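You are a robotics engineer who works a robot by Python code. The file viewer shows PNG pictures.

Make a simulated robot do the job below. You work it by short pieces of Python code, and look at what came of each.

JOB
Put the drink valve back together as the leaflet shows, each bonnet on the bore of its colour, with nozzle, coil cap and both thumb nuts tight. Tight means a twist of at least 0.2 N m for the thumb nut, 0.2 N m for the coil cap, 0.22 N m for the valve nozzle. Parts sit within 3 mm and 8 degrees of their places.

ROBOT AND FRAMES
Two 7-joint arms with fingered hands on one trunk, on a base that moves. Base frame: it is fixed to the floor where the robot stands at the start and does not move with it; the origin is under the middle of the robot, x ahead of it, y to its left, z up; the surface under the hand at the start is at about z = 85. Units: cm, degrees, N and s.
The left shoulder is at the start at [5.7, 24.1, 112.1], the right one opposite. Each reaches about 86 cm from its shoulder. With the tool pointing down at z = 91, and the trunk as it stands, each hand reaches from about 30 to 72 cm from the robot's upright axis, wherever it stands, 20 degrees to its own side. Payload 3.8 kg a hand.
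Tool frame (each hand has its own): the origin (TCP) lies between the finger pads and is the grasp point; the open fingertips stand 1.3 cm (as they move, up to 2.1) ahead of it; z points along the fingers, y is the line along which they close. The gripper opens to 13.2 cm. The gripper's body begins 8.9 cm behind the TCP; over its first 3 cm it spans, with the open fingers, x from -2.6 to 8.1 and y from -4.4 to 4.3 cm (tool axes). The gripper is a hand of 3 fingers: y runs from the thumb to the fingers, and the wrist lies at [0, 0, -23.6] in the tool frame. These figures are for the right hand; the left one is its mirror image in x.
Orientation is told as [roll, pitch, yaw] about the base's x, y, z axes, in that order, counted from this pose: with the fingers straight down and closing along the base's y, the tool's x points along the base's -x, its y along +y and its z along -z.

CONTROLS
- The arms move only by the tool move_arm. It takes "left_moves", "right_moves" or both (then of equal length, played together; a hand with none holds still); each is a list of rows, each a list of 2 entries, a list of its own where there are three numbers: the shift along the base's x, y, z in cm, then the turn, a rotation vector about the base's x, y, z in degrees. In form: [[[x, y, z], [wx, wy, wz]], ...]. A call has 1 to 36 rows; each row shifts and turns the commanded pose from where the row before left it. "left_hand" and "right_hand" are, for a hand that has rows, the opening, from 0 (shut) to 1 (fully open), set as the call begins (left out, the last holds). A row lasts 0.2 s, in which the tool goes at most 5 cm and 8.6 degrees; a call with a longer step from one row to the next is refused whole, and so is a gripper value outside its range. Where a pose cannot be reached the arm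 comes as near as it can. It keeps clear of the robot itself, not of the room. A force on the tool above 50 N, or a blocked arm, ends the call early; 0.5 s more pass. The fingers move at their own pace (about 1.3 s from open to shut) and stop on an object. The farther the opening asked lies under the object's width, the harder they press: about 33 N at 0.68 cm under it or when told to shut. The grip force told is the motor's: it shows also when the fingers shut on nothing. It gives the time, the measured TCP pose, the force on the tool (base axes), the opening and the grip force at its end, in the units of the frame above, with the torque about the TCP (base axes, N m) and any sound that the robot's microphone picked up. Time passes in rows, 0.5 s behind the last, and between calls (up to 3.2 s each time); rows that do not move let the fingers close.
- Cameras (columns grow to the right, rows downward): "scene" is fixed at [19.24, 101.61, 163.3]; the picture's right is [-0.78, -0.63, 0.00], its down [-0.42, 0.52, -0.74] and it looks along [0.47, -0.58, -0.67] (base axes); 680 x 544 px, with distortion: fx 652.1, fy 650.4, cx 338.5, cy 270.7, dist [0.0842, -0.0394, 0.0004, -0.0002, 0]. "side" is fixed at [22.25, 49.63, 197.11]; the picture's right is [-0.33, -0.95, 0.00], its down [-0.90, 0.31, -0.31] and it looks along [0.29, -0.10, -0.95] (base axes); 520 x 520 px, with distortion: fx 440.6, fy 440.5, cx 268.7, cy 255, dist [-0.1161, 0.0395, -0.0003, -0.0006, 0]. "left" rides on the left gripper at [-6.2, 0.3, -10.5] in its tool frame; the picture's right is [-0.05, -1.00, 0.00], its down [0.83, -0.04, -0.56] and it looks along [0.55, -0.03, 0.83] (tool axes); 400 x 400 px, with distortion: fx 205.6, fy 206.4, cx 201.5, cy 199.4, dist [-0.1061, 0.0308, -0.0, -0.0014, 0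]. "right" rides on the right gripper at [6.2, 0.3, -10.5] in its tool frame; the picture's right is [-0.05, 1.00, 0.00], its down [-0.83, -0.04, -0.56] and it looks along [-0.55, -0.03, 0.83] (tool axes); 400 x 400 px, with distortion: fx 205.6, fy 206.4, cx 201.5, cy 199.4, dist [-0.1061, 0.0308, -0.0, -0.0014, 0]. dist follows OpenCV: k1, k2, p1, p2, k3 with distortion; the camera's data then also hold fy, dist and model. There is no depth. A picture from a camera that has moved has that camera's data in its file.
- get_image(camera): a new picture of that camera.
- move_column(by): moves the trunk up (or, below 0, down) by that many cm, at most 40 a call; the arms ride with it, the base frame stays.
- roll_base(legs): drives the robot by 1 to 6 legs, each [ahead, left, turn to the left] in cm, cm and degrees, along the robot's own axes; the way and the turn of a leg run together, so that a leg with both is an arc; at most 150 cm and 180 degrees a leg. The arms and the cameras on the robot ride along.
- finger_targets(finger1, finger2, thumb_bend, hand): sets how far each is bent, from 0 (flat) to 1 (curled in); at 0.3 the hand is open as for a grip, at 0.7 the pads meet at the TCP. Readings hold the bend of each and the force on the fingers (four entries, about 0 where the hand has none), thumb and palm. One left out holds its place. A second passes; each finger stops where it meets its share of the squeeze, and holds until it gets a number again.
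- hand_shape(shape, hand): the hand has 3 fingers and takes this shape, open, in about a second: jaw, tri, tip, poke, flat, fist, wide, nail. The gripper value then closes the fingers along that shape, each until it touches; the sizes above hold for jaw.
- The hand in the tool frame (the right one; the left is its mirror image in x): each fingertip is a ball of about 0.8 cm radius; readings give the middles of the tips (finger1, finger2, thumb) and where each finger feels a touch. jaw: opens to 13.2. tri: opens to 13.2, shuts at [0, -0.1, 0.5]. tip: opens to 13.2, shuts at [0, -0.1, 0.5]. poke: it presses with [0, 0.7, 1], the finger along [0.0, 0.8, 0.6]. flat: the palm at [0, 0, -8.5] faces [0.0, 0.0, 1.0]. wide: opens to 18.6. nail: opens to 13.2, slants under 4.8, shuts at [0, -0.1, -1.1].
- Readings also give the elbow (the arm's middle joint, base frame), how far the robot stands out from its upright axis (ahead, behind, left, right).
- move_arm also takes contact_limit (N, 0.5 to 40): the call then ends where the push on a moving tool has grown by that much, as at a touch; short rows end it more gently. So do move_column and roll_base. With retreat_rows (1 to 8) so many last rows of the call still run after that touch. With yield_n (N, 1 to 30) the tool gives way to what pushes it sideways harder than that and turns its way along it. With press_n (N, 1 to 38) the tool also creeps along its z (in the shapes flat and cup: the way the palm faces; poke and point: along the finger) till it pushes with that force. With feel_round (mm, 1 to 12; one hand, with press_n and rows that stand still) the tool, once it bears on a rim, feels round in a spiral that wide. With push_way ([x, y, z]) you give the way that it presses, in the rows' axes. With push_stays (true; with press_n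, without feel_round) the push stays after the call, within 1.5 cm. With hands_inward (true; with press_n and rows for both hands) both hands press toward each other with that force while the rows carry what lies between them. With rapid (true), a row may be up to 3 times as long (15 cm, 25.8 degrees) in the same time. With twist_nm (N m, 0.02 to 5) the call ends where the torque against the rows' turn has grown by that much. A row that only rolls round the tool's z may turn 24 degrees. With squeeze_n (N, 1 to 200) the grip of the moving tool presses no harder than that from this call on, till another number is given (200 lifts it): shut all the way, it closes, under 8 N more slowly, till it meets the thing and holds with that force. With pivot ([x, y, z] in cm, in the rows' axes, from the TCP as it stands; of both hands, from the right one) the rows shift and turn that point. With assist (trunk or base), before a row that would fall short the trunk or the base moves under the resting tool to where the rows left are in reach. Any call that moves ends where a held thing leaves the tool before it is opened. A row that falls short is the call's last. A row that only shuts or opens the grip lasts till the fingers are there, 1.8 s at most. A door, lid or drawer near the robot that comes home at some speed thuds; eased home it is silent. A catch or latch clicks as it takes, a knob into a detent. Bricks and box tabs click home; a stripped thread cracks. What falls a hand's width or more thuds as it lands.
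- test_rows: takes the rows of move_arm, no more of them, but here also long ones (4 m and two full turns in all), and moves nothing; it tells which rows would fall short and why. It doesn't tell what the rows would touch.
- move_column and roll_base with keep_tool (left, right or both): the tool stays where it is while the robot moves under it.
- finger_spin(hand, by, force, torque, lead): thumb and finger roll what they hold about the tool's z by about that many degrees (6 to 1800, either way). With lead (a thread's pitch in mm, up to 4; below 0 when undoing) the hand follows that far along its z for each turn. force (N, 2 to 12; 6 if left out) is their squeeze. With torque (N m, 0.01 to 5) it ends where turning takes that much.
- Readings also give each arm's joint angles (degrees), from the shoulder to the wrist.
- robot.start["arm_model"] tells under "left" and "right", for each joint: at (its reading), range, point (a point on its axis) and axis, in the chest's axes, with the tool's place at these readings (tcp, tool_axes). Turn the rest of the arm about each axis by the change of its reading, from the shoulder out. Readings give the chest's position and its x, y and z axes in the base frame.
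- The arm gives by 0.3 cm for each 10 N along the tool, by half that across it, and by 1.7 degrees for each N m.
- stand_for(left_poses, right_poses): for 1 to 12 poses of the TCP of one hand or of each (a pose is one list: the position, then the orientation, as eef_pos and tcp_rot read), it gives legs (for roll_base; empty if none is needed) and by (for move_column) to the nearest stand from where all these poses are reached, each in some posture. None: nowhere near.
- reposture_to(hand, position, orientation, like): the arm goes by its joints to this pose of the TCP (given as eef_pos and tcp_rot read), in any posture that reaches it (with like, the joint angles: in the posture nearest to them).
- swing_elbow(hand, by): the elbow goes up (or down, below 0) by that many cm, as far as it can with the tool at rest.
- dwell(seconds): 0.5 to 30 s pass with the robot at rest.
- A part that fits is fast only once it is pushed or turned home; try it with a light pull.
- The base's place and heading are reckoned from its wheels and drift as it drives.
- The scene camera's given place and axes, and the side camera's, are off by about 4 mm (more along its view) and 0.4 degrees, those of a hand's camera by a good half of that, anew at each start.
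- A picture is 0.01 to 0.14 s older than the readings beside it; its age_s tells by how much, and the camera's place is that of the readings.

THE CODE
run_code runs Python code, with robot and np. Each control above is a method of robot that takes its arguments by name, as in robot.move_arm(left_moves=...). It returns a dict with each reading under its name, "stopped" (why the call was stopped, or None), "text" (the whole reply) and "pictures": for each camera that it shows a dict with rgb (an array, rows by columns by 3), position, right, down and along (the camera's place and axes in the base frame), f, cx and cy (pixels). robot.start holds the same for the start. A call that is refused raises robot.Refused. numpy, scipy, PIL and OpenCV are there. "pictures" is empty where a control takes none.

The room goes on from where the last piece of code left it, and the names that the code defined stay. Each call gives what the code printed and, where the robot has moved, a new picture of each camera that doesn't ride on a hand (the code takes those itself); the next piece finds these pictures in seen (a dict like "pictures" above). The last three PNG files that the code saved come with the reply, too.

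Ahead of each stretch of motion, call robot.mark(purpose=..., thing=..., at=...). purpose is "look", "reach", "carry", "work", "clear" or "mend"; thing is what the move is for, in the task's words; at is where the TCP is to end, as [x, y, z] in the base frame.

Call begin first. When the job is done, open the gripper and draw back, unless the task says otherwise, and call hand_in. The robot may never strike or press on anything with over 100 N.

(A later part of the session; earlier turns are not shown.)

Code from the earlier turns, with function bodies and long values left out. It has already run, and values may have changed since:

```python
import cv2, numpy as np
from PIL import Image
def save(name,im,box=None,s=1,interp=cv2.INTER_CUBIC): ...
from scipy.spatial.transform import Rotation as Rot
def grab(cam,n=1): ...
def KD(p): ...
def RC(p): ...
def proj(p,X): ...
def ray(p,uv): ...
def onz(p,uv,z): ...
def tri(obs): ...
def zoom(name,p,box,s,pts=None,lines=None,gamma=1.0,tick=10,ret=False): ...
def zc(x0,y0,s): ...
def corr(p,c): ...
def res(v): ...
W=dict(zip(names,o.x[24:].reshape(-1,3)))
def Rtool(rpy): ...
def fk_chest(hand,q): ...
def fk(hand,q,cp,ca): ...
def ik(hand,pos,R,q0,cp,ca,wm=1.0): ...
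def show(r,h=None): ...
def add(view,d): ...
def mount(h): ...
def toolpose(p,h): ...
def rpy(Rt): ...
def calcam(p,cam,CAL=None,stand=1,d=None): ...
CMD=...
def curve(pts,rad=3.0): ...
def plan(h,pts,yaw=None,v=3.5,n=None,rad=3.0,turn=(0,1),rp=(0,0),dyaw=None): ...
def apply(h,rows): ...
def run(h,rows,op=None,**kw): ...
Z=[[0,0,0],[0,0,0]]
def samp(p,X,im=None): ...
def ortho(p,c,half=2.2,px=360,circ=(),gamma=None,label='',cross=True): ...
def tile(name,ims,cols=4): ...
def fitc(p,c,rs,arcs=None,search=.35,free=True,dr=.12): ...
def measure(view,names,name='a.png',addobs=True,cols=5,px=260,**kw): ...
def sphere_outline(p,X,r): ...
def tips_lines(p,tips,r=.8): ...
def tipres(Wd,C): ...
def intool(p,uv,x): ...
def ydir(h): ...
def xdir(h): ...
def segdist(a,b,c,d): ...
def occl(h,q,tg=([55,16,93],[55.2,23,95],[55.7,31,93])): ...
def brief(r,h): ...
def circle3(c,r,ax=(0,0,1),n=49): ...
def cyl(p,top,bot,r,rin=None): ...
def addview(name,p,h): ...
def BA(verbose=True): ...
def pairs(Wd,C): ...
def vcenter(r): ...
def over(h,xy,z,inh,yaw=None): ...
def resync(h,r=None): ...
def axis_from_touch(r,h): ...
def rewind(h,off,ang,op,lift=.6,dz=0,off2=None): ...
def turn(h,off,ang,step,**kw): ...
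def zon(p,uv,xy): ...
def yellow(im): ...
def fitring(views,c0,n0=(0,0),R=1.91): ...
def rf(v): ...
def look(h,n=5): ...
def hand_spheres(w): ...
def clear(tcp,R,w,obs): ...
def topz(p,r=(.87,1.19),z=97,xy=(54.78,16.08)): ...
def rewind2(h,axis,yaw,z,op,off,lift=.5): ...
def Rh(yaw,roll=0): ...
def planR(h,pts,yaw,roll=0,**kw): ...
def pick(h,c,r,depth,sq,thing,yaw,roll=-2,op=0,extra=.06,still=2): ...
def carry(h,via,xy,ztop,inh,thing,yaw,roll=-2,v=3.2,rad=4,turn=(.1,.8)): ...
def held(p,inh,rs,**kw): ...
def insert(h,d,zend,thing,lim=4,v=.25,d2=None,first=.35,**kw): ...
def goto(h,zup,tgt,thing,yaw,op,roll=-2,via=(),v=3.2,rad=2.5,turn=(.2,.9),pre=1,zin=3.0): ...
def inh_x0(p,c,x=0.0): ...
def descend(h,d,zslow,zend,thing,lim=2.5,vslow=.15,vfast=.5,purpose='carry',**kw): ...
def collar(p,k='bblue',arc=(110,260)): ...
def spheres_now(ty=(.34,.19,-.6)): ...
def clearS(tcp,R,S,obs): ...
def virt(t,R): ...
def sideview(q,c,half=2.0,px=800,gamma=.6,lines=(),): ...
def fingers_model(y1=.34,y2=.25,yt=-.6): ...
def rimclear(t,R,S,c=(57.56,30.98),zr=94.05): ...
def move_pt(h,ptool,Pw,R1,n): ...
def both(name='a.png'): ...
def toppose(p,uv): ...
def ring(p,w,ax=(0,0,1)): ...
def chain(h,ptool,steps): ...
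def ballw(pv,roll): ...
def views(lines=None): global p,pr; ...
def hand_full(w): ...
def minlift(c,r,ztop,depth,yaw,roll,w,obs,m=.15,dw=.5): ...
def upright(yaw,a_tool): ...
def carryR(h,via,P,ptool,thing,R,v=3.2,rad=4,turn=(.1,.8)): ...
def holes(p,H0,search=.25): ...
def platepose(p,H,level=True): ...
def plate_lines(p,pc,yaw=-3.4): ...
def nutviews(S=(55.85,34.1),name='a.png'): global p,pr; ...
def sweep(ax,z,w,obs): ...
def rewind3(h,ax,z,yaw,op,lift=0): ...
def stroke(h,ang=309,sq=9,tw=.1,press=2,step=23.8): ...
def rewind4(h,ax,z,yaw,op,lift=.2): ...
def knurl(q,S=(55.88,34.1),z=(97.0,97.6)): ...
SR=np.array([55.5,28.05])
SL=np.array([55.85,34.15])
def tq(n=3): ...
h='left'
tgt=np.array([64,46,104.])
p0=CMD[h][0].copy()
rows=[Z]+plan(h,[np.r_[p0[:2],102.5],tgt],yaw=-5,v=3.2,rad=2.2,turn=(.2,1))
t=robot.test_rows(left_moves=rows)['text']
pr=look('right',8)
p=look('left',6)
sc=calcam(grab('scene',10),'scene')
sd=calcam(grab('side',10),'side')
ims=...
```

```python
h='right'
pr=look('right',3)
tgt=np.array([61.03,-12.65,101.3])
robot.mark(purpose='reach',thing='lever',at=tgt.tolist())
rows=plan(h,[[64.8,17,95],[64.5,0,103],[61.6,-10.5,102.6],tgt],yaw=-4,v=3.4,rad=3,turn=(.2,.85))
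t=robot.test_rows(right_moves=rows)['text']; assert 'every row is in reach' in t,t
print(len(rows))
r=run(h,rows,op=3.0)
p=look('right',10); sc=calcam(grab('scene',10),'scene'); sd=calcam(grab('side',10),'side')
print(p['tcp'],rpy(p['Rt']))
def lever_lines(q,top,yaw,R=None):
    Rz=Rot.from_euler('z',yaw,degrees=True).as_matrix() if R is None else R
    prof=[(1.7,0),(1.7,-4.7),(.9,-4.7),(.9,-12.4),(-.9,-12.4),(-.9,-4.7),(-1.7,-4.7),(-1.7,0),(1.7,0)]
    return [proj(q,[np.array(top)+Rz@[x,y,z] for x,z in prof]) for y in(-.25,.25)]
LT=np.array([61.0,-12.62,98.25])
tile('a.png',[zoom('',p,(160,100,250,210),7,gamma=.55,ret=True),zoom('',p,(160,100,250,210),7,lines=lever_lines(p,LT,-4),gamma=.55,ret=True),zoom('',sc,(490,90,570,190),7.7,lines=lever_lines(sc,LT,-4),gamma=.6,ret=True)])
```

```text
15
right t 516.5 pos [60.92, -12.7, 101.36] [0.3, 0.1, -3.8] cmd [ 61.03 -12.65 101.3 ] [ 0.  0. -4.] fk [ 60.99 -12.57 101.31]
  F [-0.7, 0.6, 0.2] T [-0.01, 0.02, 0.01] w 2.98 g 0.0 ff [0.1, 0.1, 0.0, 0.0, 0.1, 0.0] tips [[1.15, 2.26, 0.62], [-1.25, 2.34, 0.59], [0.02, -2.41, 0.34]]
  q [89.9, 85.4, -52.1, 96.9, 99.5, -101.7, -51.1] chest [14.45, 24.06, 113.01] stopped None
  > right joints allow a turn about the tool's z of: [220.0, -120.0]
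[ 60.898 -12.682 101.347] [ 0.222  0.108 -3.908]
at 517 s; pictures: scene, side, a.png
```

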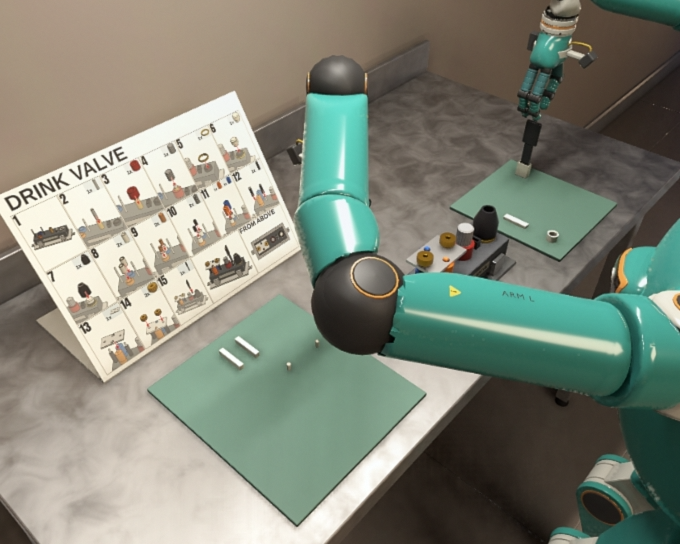

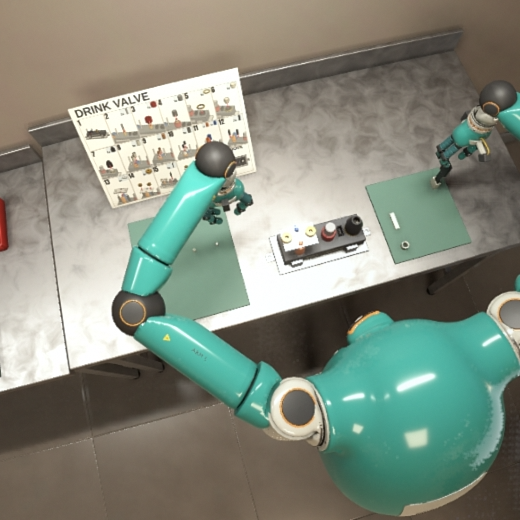

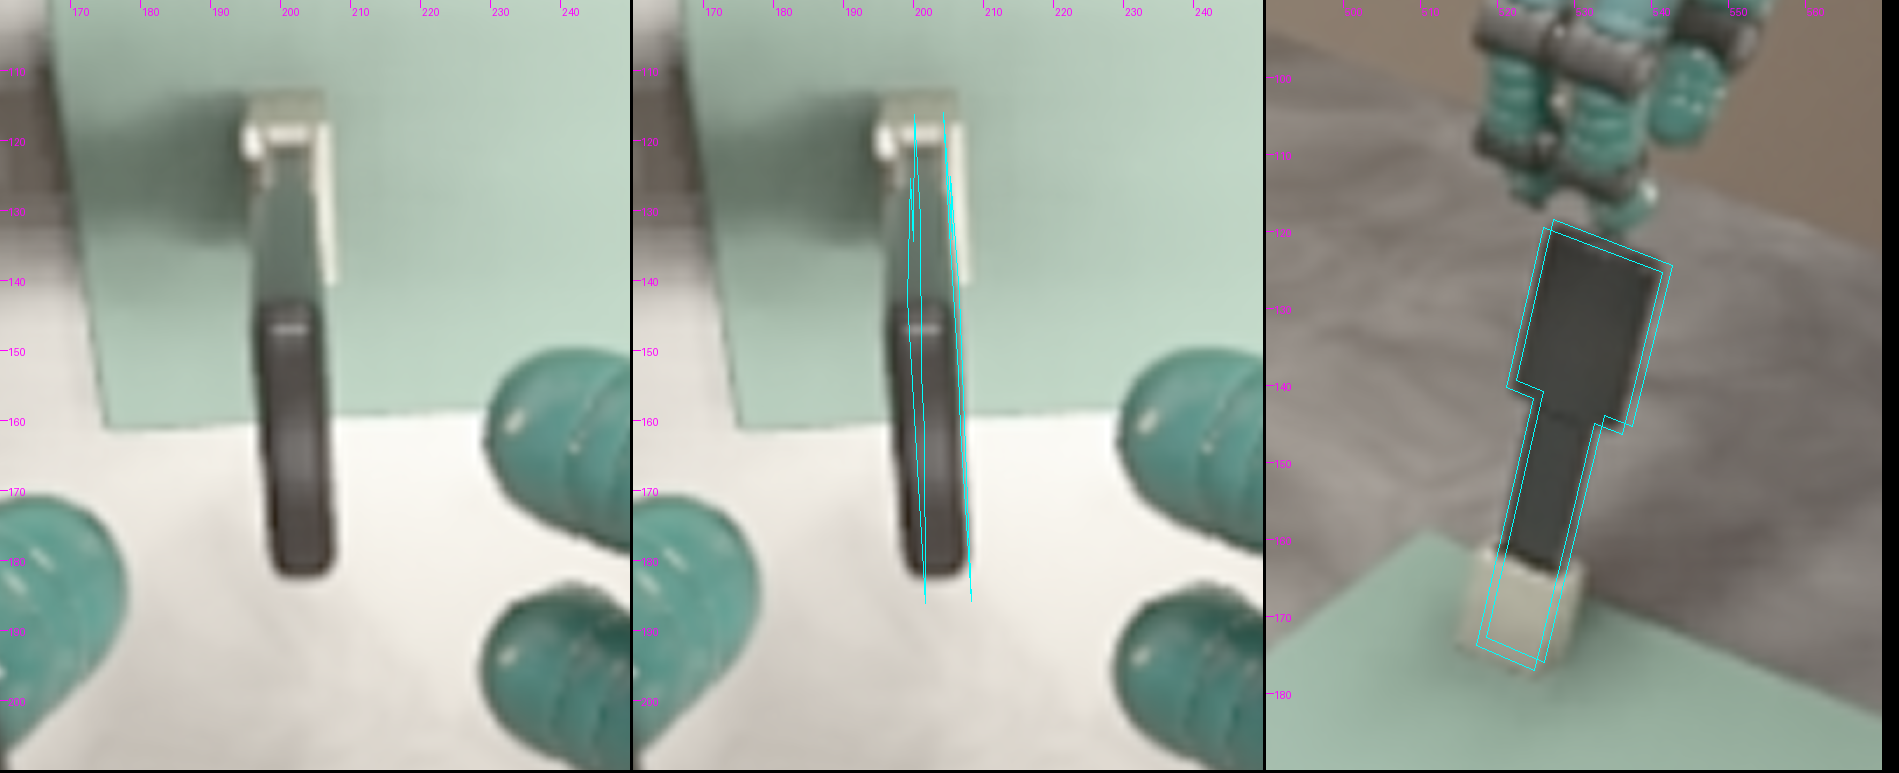

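```python
for z in (97.9,98.1,98.3):
    a=onz(p,[[201.2,143.3],[203.3,182.3]],z); d=a[1]-a[0]; print(z,a.round(2).tolist(),a.mean(0).round(2),np.linalg.norm(d).round(2),np.degrees(np.arctan2(d[1],d[0])).round(1))
from scipy.ndimage import map_coordinates
def edges_u(q,v,u0,u1,ch=None):
    us=np.arange(u0,u1,.1); g=np.sqrt(q['f32'].mean(2)); pr_=np.mean([map_coordinates(g,[np.full_like(us,v+dv),us],order=3) for dv in(-1,0,1)],0)
    gr=np.gradient(pr_); return us[gr.argmin()].round(2),us[gr.argmax()].round(2)
for v in (146,150,155,165,170,175,178): 
    e=edges_u(p,v,190,215); print(v,e,onz(p,[[e[0],v],[e[1],v]],98.1)[:,:2].round(2).tolist())
# holder top
def onplane(q,uv,P0,n):
    C,d=ray(q,uv); t=((np.array(P0)-C)@n)/(d@n); return (C+d*t[:,None]).squeeze()
n=np.array([np.sin(np.radians(4)),np.cos(np.radians(4)),0])
print(onplane(sc,[[527.0,120.6],[540.6,125.8],[522.6,139.3],[536,144.6],[525.6,141.5],[533,144.5],[520.8,161.5],[528.2,164.3]],[61,-12.72+.35,0],n).round(2))
zoom('a.png',sc,(505,110,555,185),13,gamma=.6)
```

```text
97.9 [[59.46, -12.64, 97.9], [62.55, -12.85, 97.9]] [ 61.01 -12.75  97.9 ] 3.1 -3.9
98.1 [[59.39, -12.63, 98.1], [62.44, -12.84, 98.1]] [ 60.92 -12.74  98.1 ] 3.06 -3.9
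98.3 [[59.33, -12.62, 98.3], [62.33, -12.83, 98.3]] [ 60.83 -12.73  98.3 ] 3.01 -3.9
146 (np.float64(195.8), np.float64(206.3)) [[59.54, -13.03], [59.63, -12.31]]
150 (np.float64(195.9), np.float64(206.5)) [[59.83, -13.06], [59.91, -12.32]]
155 (np.float64(196.4), np.float64(206.9)) [[60.2, -13.07], [60.29, -12.33]]
165 (np.float64(197.1), np.float64(207.3)) [[60.96, -13.12], [61.05, -12.39]]
170 (np.float64(197.8), np.float64(207.4)) [[61.37, -13.13], [61.45, -12.42]]
175 (np.float64(198.1), np.float64(207.9)) [[61.78, -13.16], [61.87, -12.43]]
178 (np.float64(198.4), np.float64(207.9)) [[62.03, -13.17], [62.12, -12.45]]
[[ 62.46 -12.47  98.1 ]
 [ 59.47 -12.26  98.1 ]
 [ 62.48 -12.47  93.89]
 [ 59.46 -12.26  93.9 ]
 [ 61.75 -12.42  93.68]
 [ 60.08 -12.31  93.67]
 [ 61.78 -12.42  88.94]
 [ 60.07 -12.31  89.01]]
at 517 s; pictures: a.png
```

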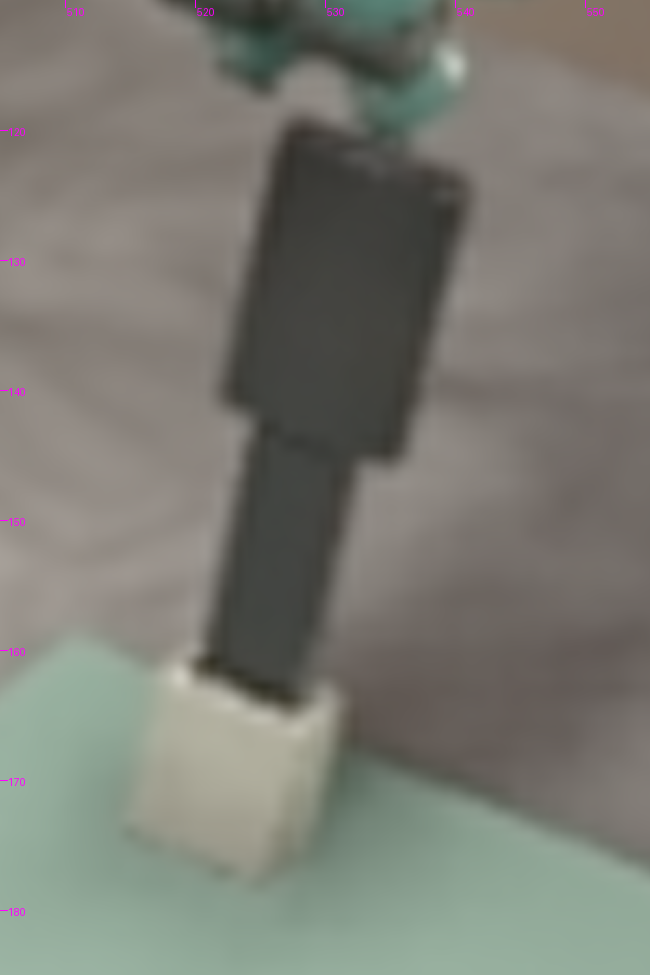

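```python
LT=np.array([60.95,-12.75,98.1]); yawL=-3.6
R=Rh(yawL,-2.5); tgt=LT-[0,0,1.4]-R@np.array([0,0,.45])
robot.mark(purpose='reach',thing='lever',at=tgt.tolist())
r=run(h,planR(h,[np.r_[tgt[:2],99.6],tgt],yawL,-2.5,v=1.4,rad=1))
p=look('right',4)
def lever_lines(q,top,yaw=-3.6,R=None,L=12.25):
    Rz=Rot.from_euler('z',yaw,degrees=True).as_matrix() if R is None else R
    out=[]
    for y in(-1,1):
        out.append(proj(q,[np.array(top)+Rz@[x,.36*y,z] for x,z in [(1.52,0),(1.52,-4.35),(-1.52,-4.35),(-1.52,0),(1.52,0)]]))
        out.append(proj(q,[np.array(top)+Rz@[x,.25*y,z] for x,z in [(.87,-4.35),(.87,-L),(-.87,-L),(-.87,-4.35)]]))
    return out
print('lever top in tool',(p['Rt'].T@(LT-p['tcp'])).round(2))
tile('a.png',[zoom('',p,(150,110,260,250),6,gamma=.55,ret=True),zoom('',p,(150,110,260,250),6,lines=lever_lines(p,LT),gamma=.55,ret=True)])
```

```text
right t 517.9 pos [61.19, -12.75, 97.12] [2.1, -0.3, -3.9] cmd [ 60.95 -12.77  97.15] [ 2.5  0.  -3.6] fk [ 61.07 -12.77  97.07]
  F [-0.7, 0.2, 0.1] T [-0.01, 0.01, -0.01] w 2.98 g 0.1 ff [0.0, 0.0, 0.1, 0.1, 0.1, 0.1] tips [[1.15, 2.26, 0.62], [-1.25, 2.34, 0.59], [0.02, -2.41, 0.34]]
  q [84.3, 85.9, -53.8, 98.1, 98.7, -94.1, -52.3] chest [14.23, 23.95, 113.27] stopped None
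  > right joints allow a turn about the tool's z of: [220.0, -120.0]
lever top in tool [ 0.14  0.07 -1.  ]
at 518 s; pictures: scene, side, a.png
```

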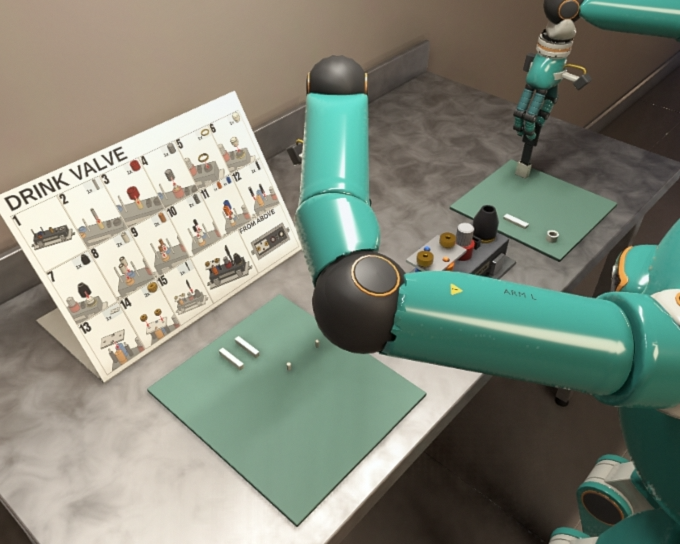

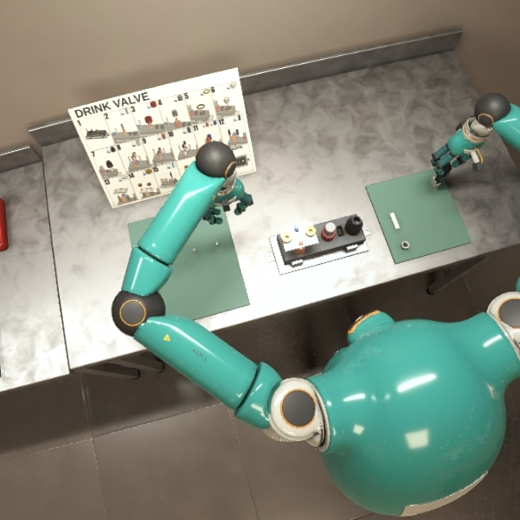

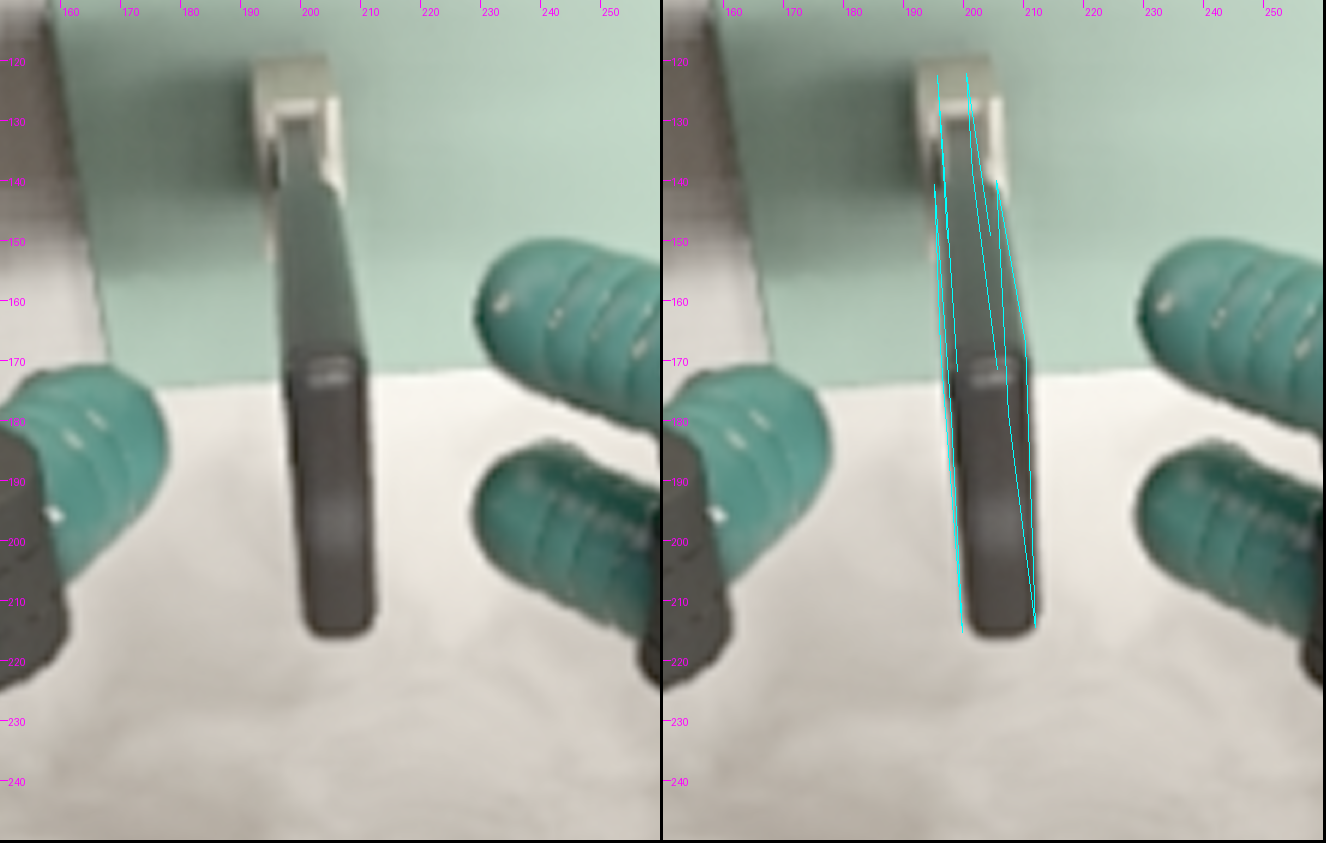

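```python
r=run(h,[Z,Z],op=0,squeeze_n=16)
p=look('right',6); print(p['tcp'],rpy(p['Rt']))
tile('a.png',[zoom('',p,(150,110,260,250),6,gamma=.55,ret=True),zoom('',p,(150,110,260,250),6,lines=lever_lines(p,LT),gamma=.55,ret=True)])
```

```text
right t 519.6 pos [61.19, -12.75, 97.15] [2.1, -0.3, -3.9] cmd [ 61.09 -12.79  97.09] [ 2.2 -0.2 -3.9] fk [ 61.05 -12.77  97.06]
  F [0.0, 0.4, -0.6] T [-0.03, 0.01, 0.02] w 0.51 g 15.6 ff [7.2, 7.1, 0.0, 0.0, 14.2, 0.0] tips [[1.21, 0.89, 0.55], [-1.16, 0.9, 0.54], [0.0, -1.06, 0.3]]
  q [84.3, 85.9, -53.8, 98.1, 98.7, -94.1, -52.3] chest [14.21, 23.95, 113.26] stopped None
  > left_mean force: [0.04, -0.01, 0.02]
  > right_mean force: [-0.16, 0.21, 0.14]
  > right_touch: [[1.1, 0.32, 0.49], [-1.24, 0.28, 0.48], [0.04, -0.47, 0.43]]
  > right joints allow a turn about the tool's z of: [220.0, -120.0]
[ 61.085 -12.784  97.11 ] [ 2.232 -0.208 -3.923]
at 520 s; pictures: scene, side, a.png
```

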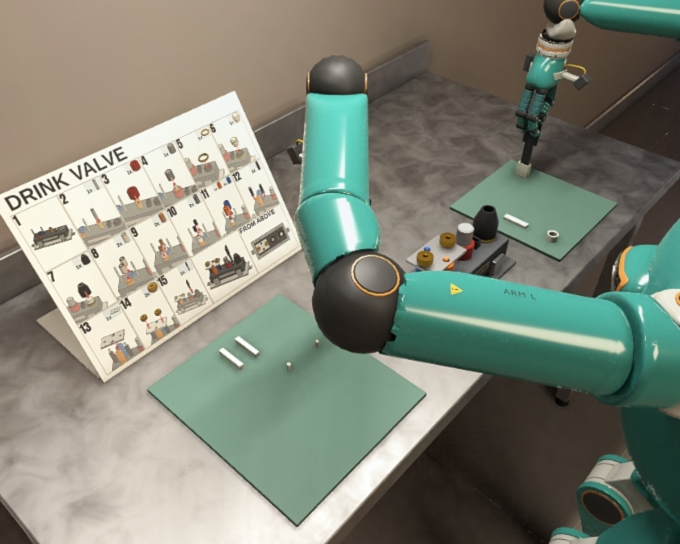

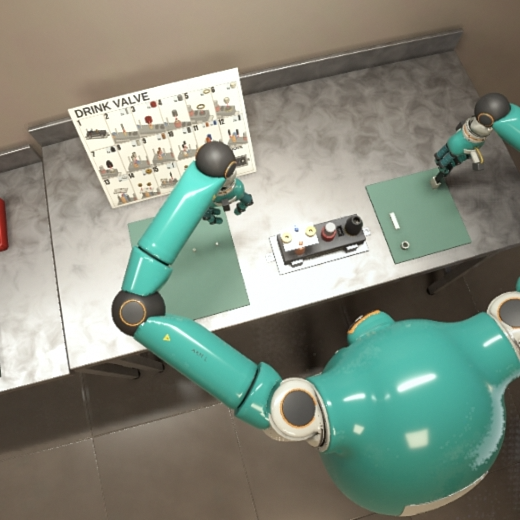

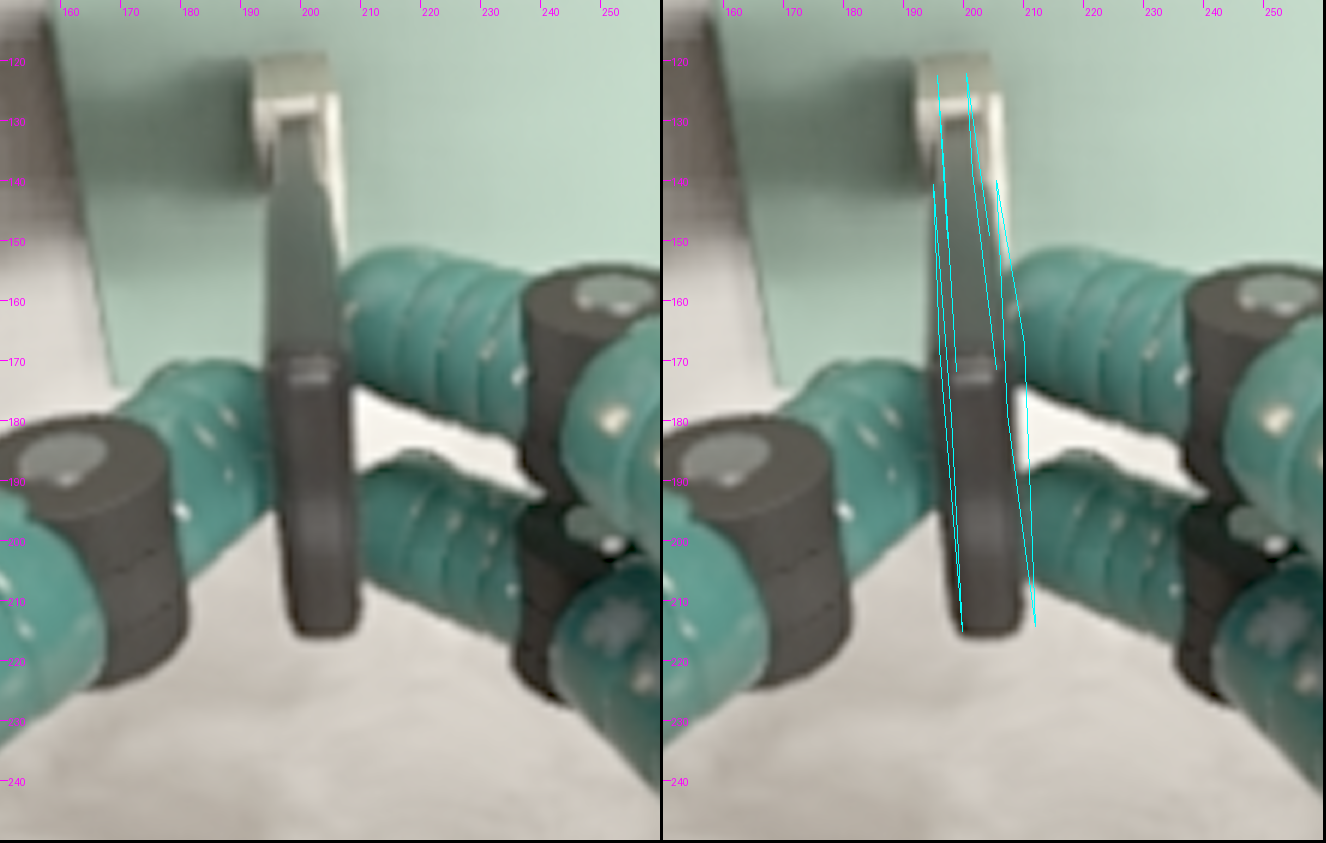

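```python
SLOT=np.array([55.03,19.5,92.5])
top_t=np.array([.06,-.03,-1.0]); a_t=p['Rt'].T@np.array([0,0,-1.]); tip_t=top_t+12.25*a_t; print(tip_t)
R=upright(-3.2,a_t); tgt=np.r_[SLOT[:2],97.9]-R@tip_t; e=rpy(R)
robot.mark(purpose='carry',thing='lever',at=tgt.tolist())
p0=CMD[h][0].copy()
rows0=[[[0,0,.6],[0,0,0]],[[0,0,1.1],[0,0,0]]]
apply(h,rows0)
rows1=plan(h,[np.r_[p0[:2],104.5],[58.5,3,110.2],np.r_[tgt[:2]-[0,2],110.0],tgt],yaw=e[2],rp=(e[0],e[1]),v=3.0,rad=2.5,turn=(.2,.9))
CMD[h][0]=p0.copy()
rows=rows0+rows1[:]; P_=p0+np.cumsum([q[0] for q in rows],0); print(P_.round(1).tolist())
t=robot.test_rows(right_moves=rows)['text']; assert 'every row is in reach' in t,t
r=run(h,rows)
p=look('right',10); sc=calcam(grab('scene',10),'scene'); print(p['tcp'],rpy(p['Rt']))
def slot_lines(q,c=None,yaw=-3.2):
    c=SLOT if c is None else np.array(c); Rz=Rot.from_euler('z',yaw,degrees=True).as_matrix()
    return [proj(q,[c+Rz@[a*x,b*y,0] for x,y in[(1,1),(1,-1),(-1,-1),(-1,1),(1,1)]]) for a,b in[(.95,.325),(1.275,.625)]]
def held_lines(q,p,top_t,a_t):
    z=-p['Rt']@a_t/np.linalg.norm(a_t); x=-p['Rt'][:,0]; x=x-z*(x@z); x/=np.linalg.norm(x)
    return lever_lines(q,p['tcp']+p['Rt']@top_t,R=np.stack([x,np.cross(z,x),z],1))
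uv=proj(sc,[tgt-[0,0,8]])[0]; b=(int(uv[0])-40,int(uv[1])-55,int(uv[0])+40,int(uv[1])+65)
tile('a.png',[zoom('',p,(160,95,240,215),7,gamma=.55,ret=True),zoom('',p,(160,95,240,215),7,lines=held_lines(p,p,top_t,a_t)+slot_lines(p),gamma=.55,ret=True),zoom('',sc,b,7,lines=held_lines(sc,p,top_t,a_t)+slot_lines(sc),gamma=.6,ret=True)])
```

```text
[ 0.105 -0.507 11.241]
[[61.1, -12.8, 97.7], [61.1, -12.8, 98.8], [61.1, -12.8, 100.0], [61.1, -12.8, 102.4], [60.9, -11.4, 104.9], [60.4, -8.7, 106.0], [60.0, -5.9, 107.0], [59.5, -3.2, 108.0], [59.1, -0.4, 109.0], [58.6, 2.4, 109.9], [58.0, 5.3, 110.2], [57.3, 8.2, 110.1], [56.6, 11.0, 110.1], [55.9, 13.9, 110.0], [55.3, 16.8, 109.9], [55.1, 18.8, 109.4], [55.1, 19.6, 109.2]]
right t 523.4 pos [55.02, 19.56, 109.13] [2.0, 0.0, -2.8] cmd [ 55.1   19.57 109.15] [ 2.2 -0.2 -3.2] fk [ 55.05  19.62 109.15]
  F [1.3, -0.4, 0.1] T [-0.04, -0.01, 0.02] w 0.4 g 16.0 ff [7.2, 6.9, 0.0, 0.0, 14.1, 0.0] tips [[1.21, 0.89, 0.55], [-1.16, 0.9, 0.54], [0.0, -1.12, 0.49]]
  q [123.4, 50.6, -67.0, 100.3, 112.3, -99.2, -6.4] chest [14.49, 23.94, 112.89] stopped None
  > right_touch: [[1.07, 0.3, 0.5], [-1.19, 0.38, 0.61], [-0.04, -0.38, 0.42]]
  > right joints allow a turn about the tool's z of: [210.0, -170.0]
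[ 54.956  19.58  109.108] [ 2.141  0.006 -2.948]
at 523 s; pictures: scene, side, a.png
```

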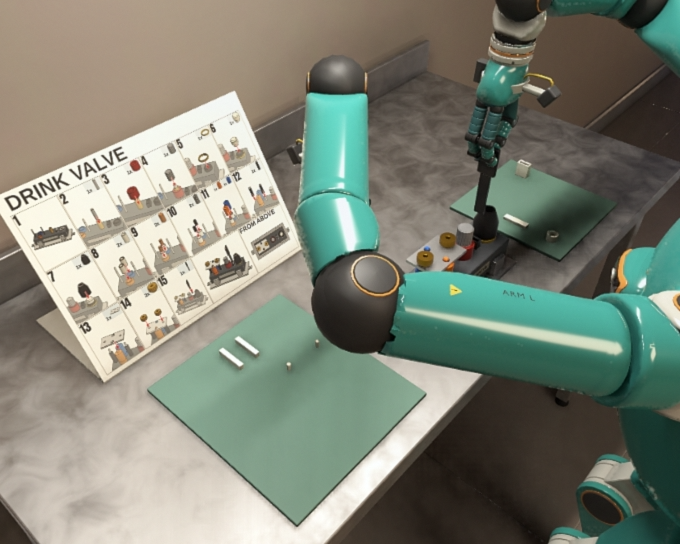

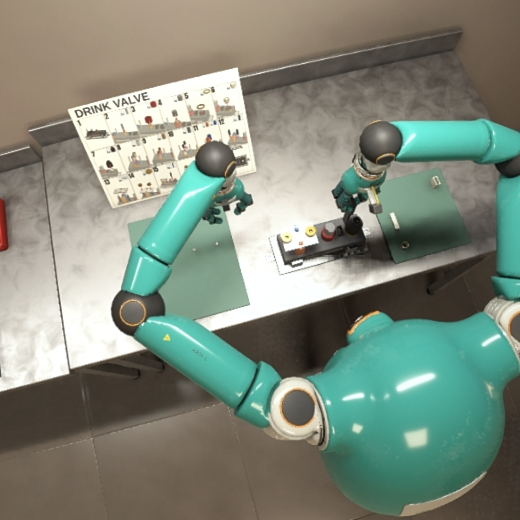

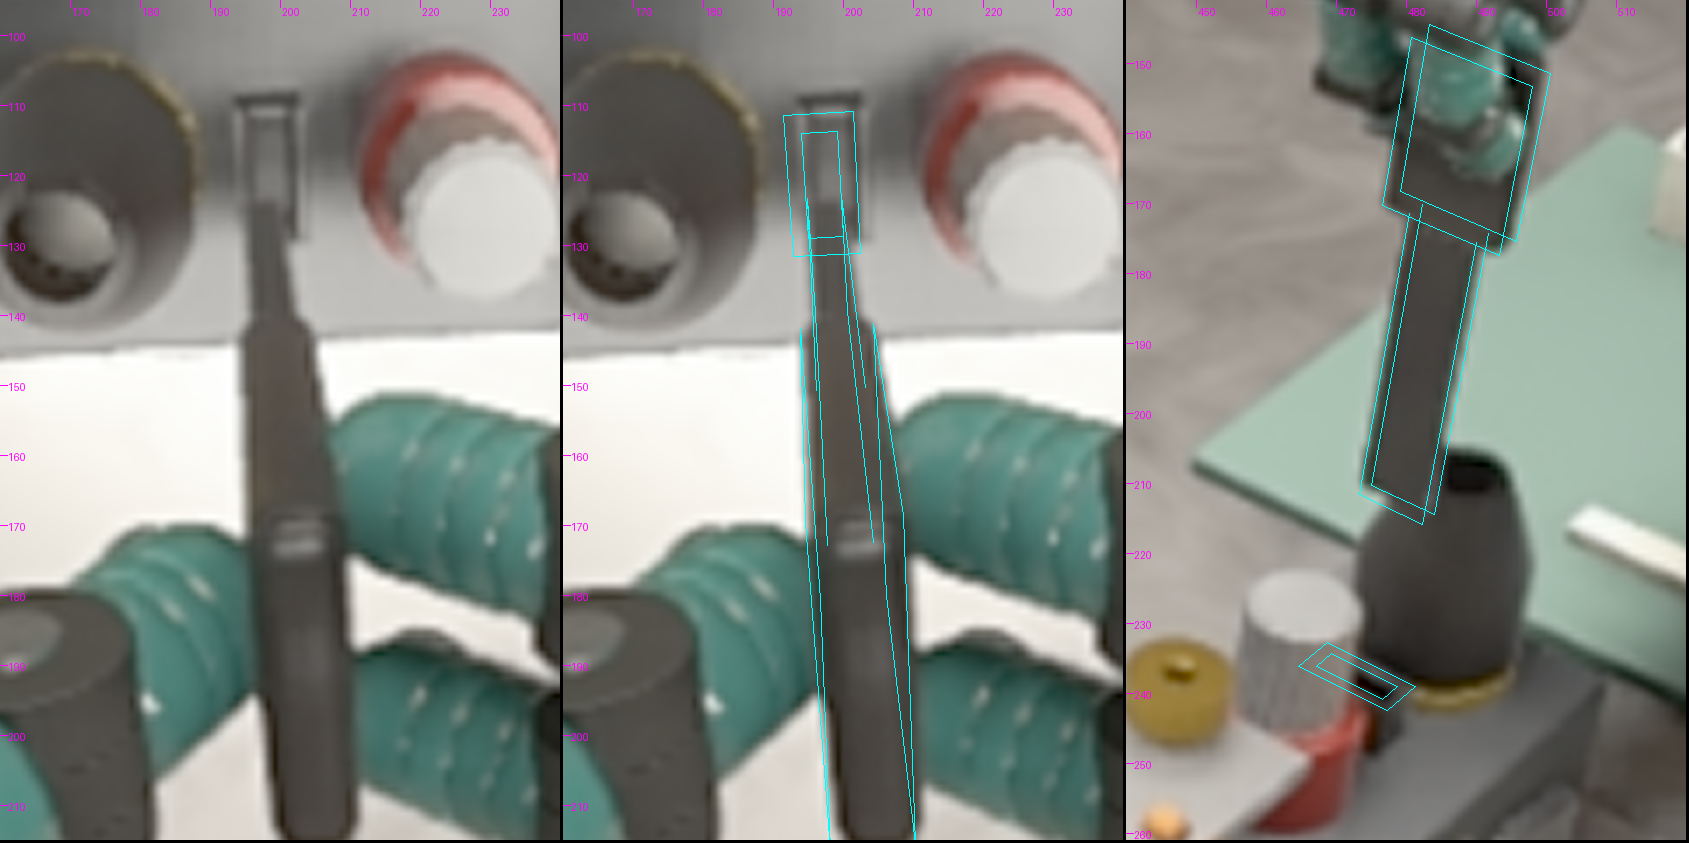

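```python
cc,rc=fitc(p,[55.21,22.87,96.85],[1.25],search=.45); cn,rn=fitc(p,[54.79,16.08,96.8],[.85],search=.45); print(cc.round(2),rc,cn.round(2),rn)
for z in(92.3,92.6,92.9): print(z,onz(p,[[193.3,110.2],[203.0,109.8],[204.0,129.6]],z).round(2).tolist())
print('tip',(p['tcp']+p['Rt']@tip_t).round(2))
zoom('a.png',p,(180,100,220,145),22,gamma=.8,lines=slot_lines(p,[54.88,19.72,92.5]))
```

```text
[54.95 22.93 96.85] [1.25] [54.62 16.28 96.8 ] [0.871]
92.3 [[53.62, 19.18, 92.3], [53.71, 20.4, 92.3], [56.21, 20.28, 92.3]]
92.6 [[53.57, 19.18, 92.6], [53.66, 20.39, 92.6], [56.13, 20.27, 92.6]]
92.9 [[53.52, 19.19, 92.9], [53.6, 20.38, 92.9], [56.05, 20.27, 92.9]]
tip [54.85 19.5  97.86]
at 523 s; pictures: a.png
```

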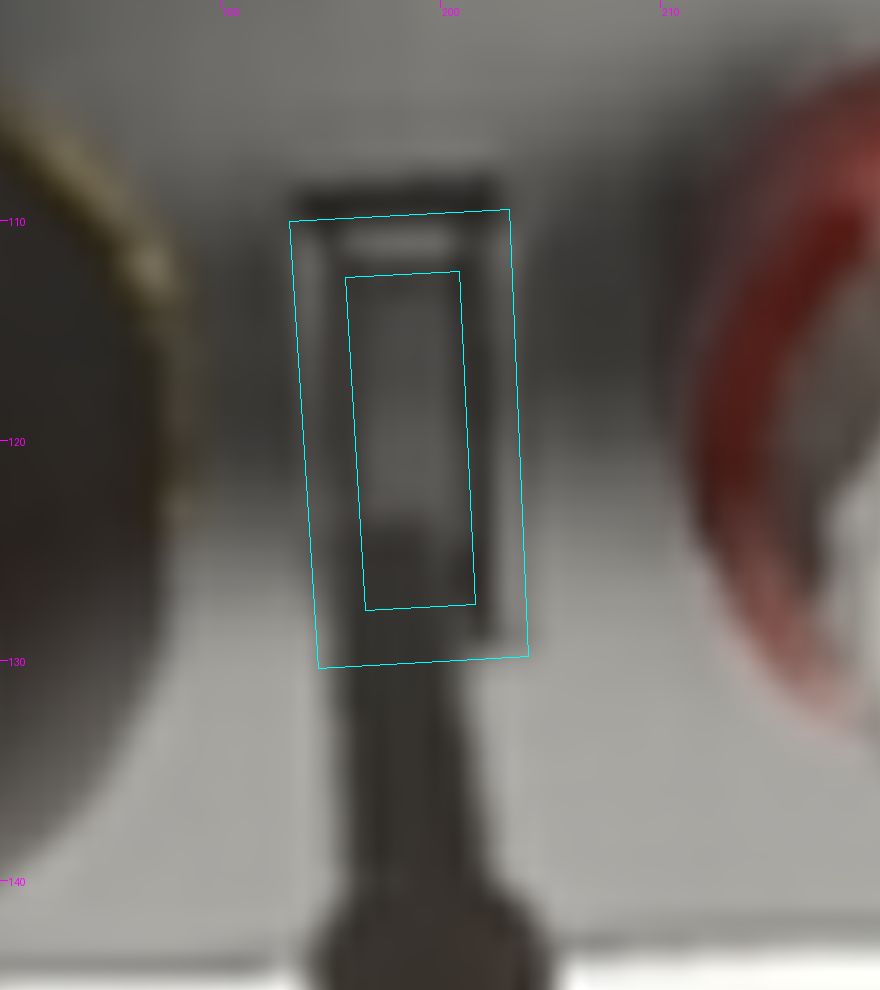

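```python
SL2=np.array([54.88,19.72,92.5])
p0=CMD[h][0].copy(); d=np.array([.03,.21,-4.7])
robot.mark(purpose='carry',thing='lever',at=(p0+d).tolist())
r=run(h,plan(h,[p0+d*[1,1,.4],p0+d],v=1.3,rad=.8))
p=look('right',10); sc=calcam(grab('scene',10),'scene'); print(p['tcp'],rpy(p['Rt']),'tip',(p['tcp']+p['Rt']@tip_t).round(2))
tile('a.png',[zoom('',p,(182,108,218,153),18,gamma=.7,ret=True),zoom('',p,(182,108,218,153),18,lines=held_lines(p,p,top_t,a_t)+slot_lines(p,SL2),gamma=.7,ret=True),zoom('',sc,(458,212,494,257),18,lines=held_lines(sc,p,top_t,a_t)+slot_lines(sc,SL2),gamma=.5,ret=True)])
```

```text
right t 525.0 pos [55.0, 19.63, 104.52] [2.2, -0.1, -3.0] cmd [ 54.99  19.79 104.41] [ 2.1  0.  -2.9] fk [ 55.11  19.77 104.49]
  F [-0.3, 0.5, -0.3] T [0.02, -0.04, -0.03] w 0.4 g 16.4 ff [7.2, 7.0, 0.0, 0.1, 14.1, 0.0] tips [[1.21, 0.89, 0.55], [-1.16, 0.9, 0.54], [0.0, -1.12, 0.49]]
  q [118.7, 50.4, -68.5, 104.4, 108.0, -95.1, -4.8] chest [14.5, 23.93, 112.89] stopped None
  > right_touch: [[1.08, 0.36, 0.5], [-1.23, 0.4, 0.49], [-0.04, -0.38, 0.37]]
  > right joints allow a turn about the tool's z of: [210.0, -170.0]
[ 55.008  19.713 104.507] [ 2.29  -0.029 -2.935] tip [54.91 19.66 93.26]
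at 525 s; pictures: scene, side, a.png
```

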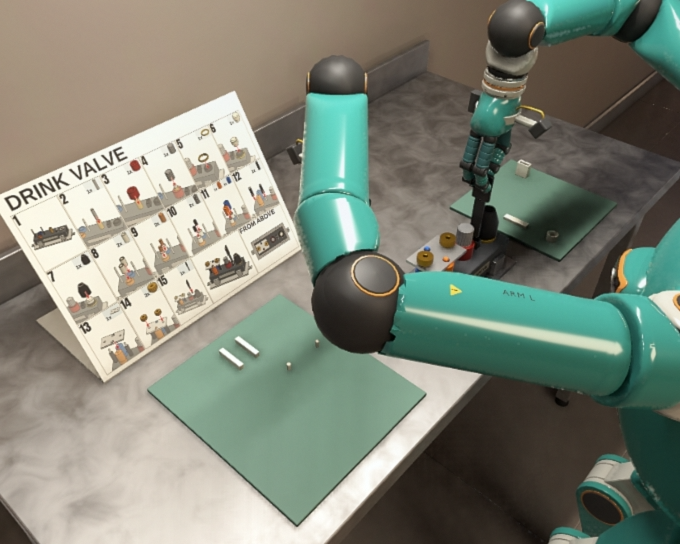

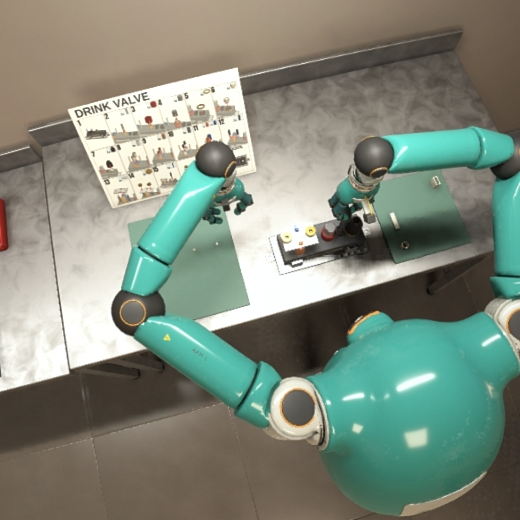

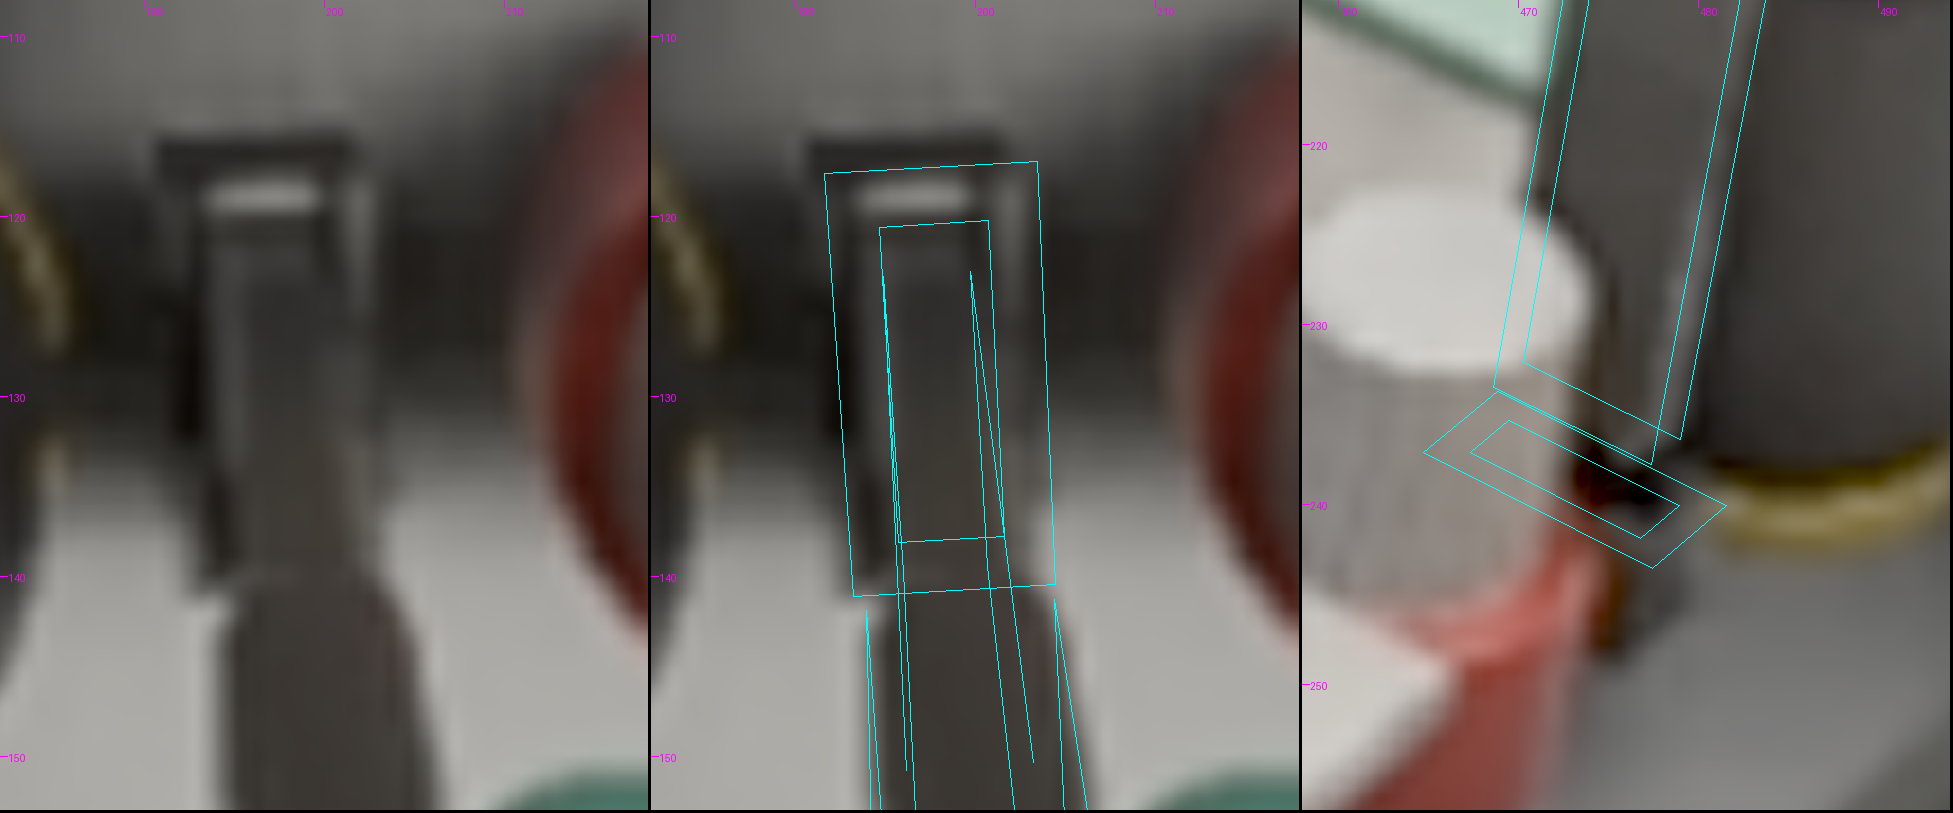

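```python
p0=CMD[h][0].copy()
robot.mark(purpose='carry',thing='lever',at=[p0[0]-.04,p0[1]-.06,102.25])
rows=[[[-.02,-.03,-.2],[0,0,0]]]*2+[[[0,0,-.18],[0,0,0]]]*4+[[[0,0,-.25],[0,0,0]]]*3+[[[0,0,-.15],[0,0,0]]]*5
r=run(h,rows,contact_limit=3)
print([l for l in r['text'].split('\n') if 'sound' in l or 'click' in l])
p=look('right',10); sc=calcam(grab('scene',10),'scene'); print(p['tcp'],rpy(p['Rt']),'tip',(p['tcp']+p['Rt']@tip_t).round(2))
tile('a.png',[zoom('',p,(165,105,245,225),7,gamma=.6,ret=True),zoom('',p,(165,105,245,225),7,lines=held_lines(p,p,top_t,a_t)+slot_lines(p,SL2),gamma=.6,ret=True),zoom('',sc,(445,160,515,265),8,lines=held_lines(sc,p,top_t,a_t)+slot_lines(sc,SL2),gamma=.5,ret=True)])
```

```text
right t 528.1 pos [55.01, 19.69, 102.32] [2.2, 0.0, -3.0] cmd [ 54.97  19.65 101.89] [ 2.3 -0.  -2.9] fk [ 55.13  19.69 102.33]
  F [-0.8, -1.0, -1.7] T [0.03, 0.0, -0.02] w 0.41 g 15.6 ff [6.9, 6.5, 0.1, 0.0, 14.9, 0.1] tips [[1.21, 0.89, 0.55], [-1.16, 0.9, 0.54], [0.0, -1.12, 0.49]]
  q [116.5, 50.3, -69.3, 106.0, 105.8, -93.4, -4.3] chest [14.5, 23.91, 112.88] stopped stopped in row 13 (right hand): the force on the tool changed by as much as was asked; the commanded pose now lies on the row's line, as far along as the tool got
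  > right_touch: [[1.09, 0.37, 0.53], [-1.14, 0.28, 0.51], [0.01, -0.49, 0.49]]
  > right joints allow a turn about the tool's z of: [180.0, -170.0]
  > heard: snap
  > stopped in row 13 (right hand): the force on the tool changed by as much as was asked; the commanded pose now lies on the row's line, as far along as the tool got
[]
[ 55.06   19.692 102.328] [ 2.223 -0.087 -2.873] tip [54.97 19.63 91.08]
at 528 s; pictures: scene, side, a.png
```

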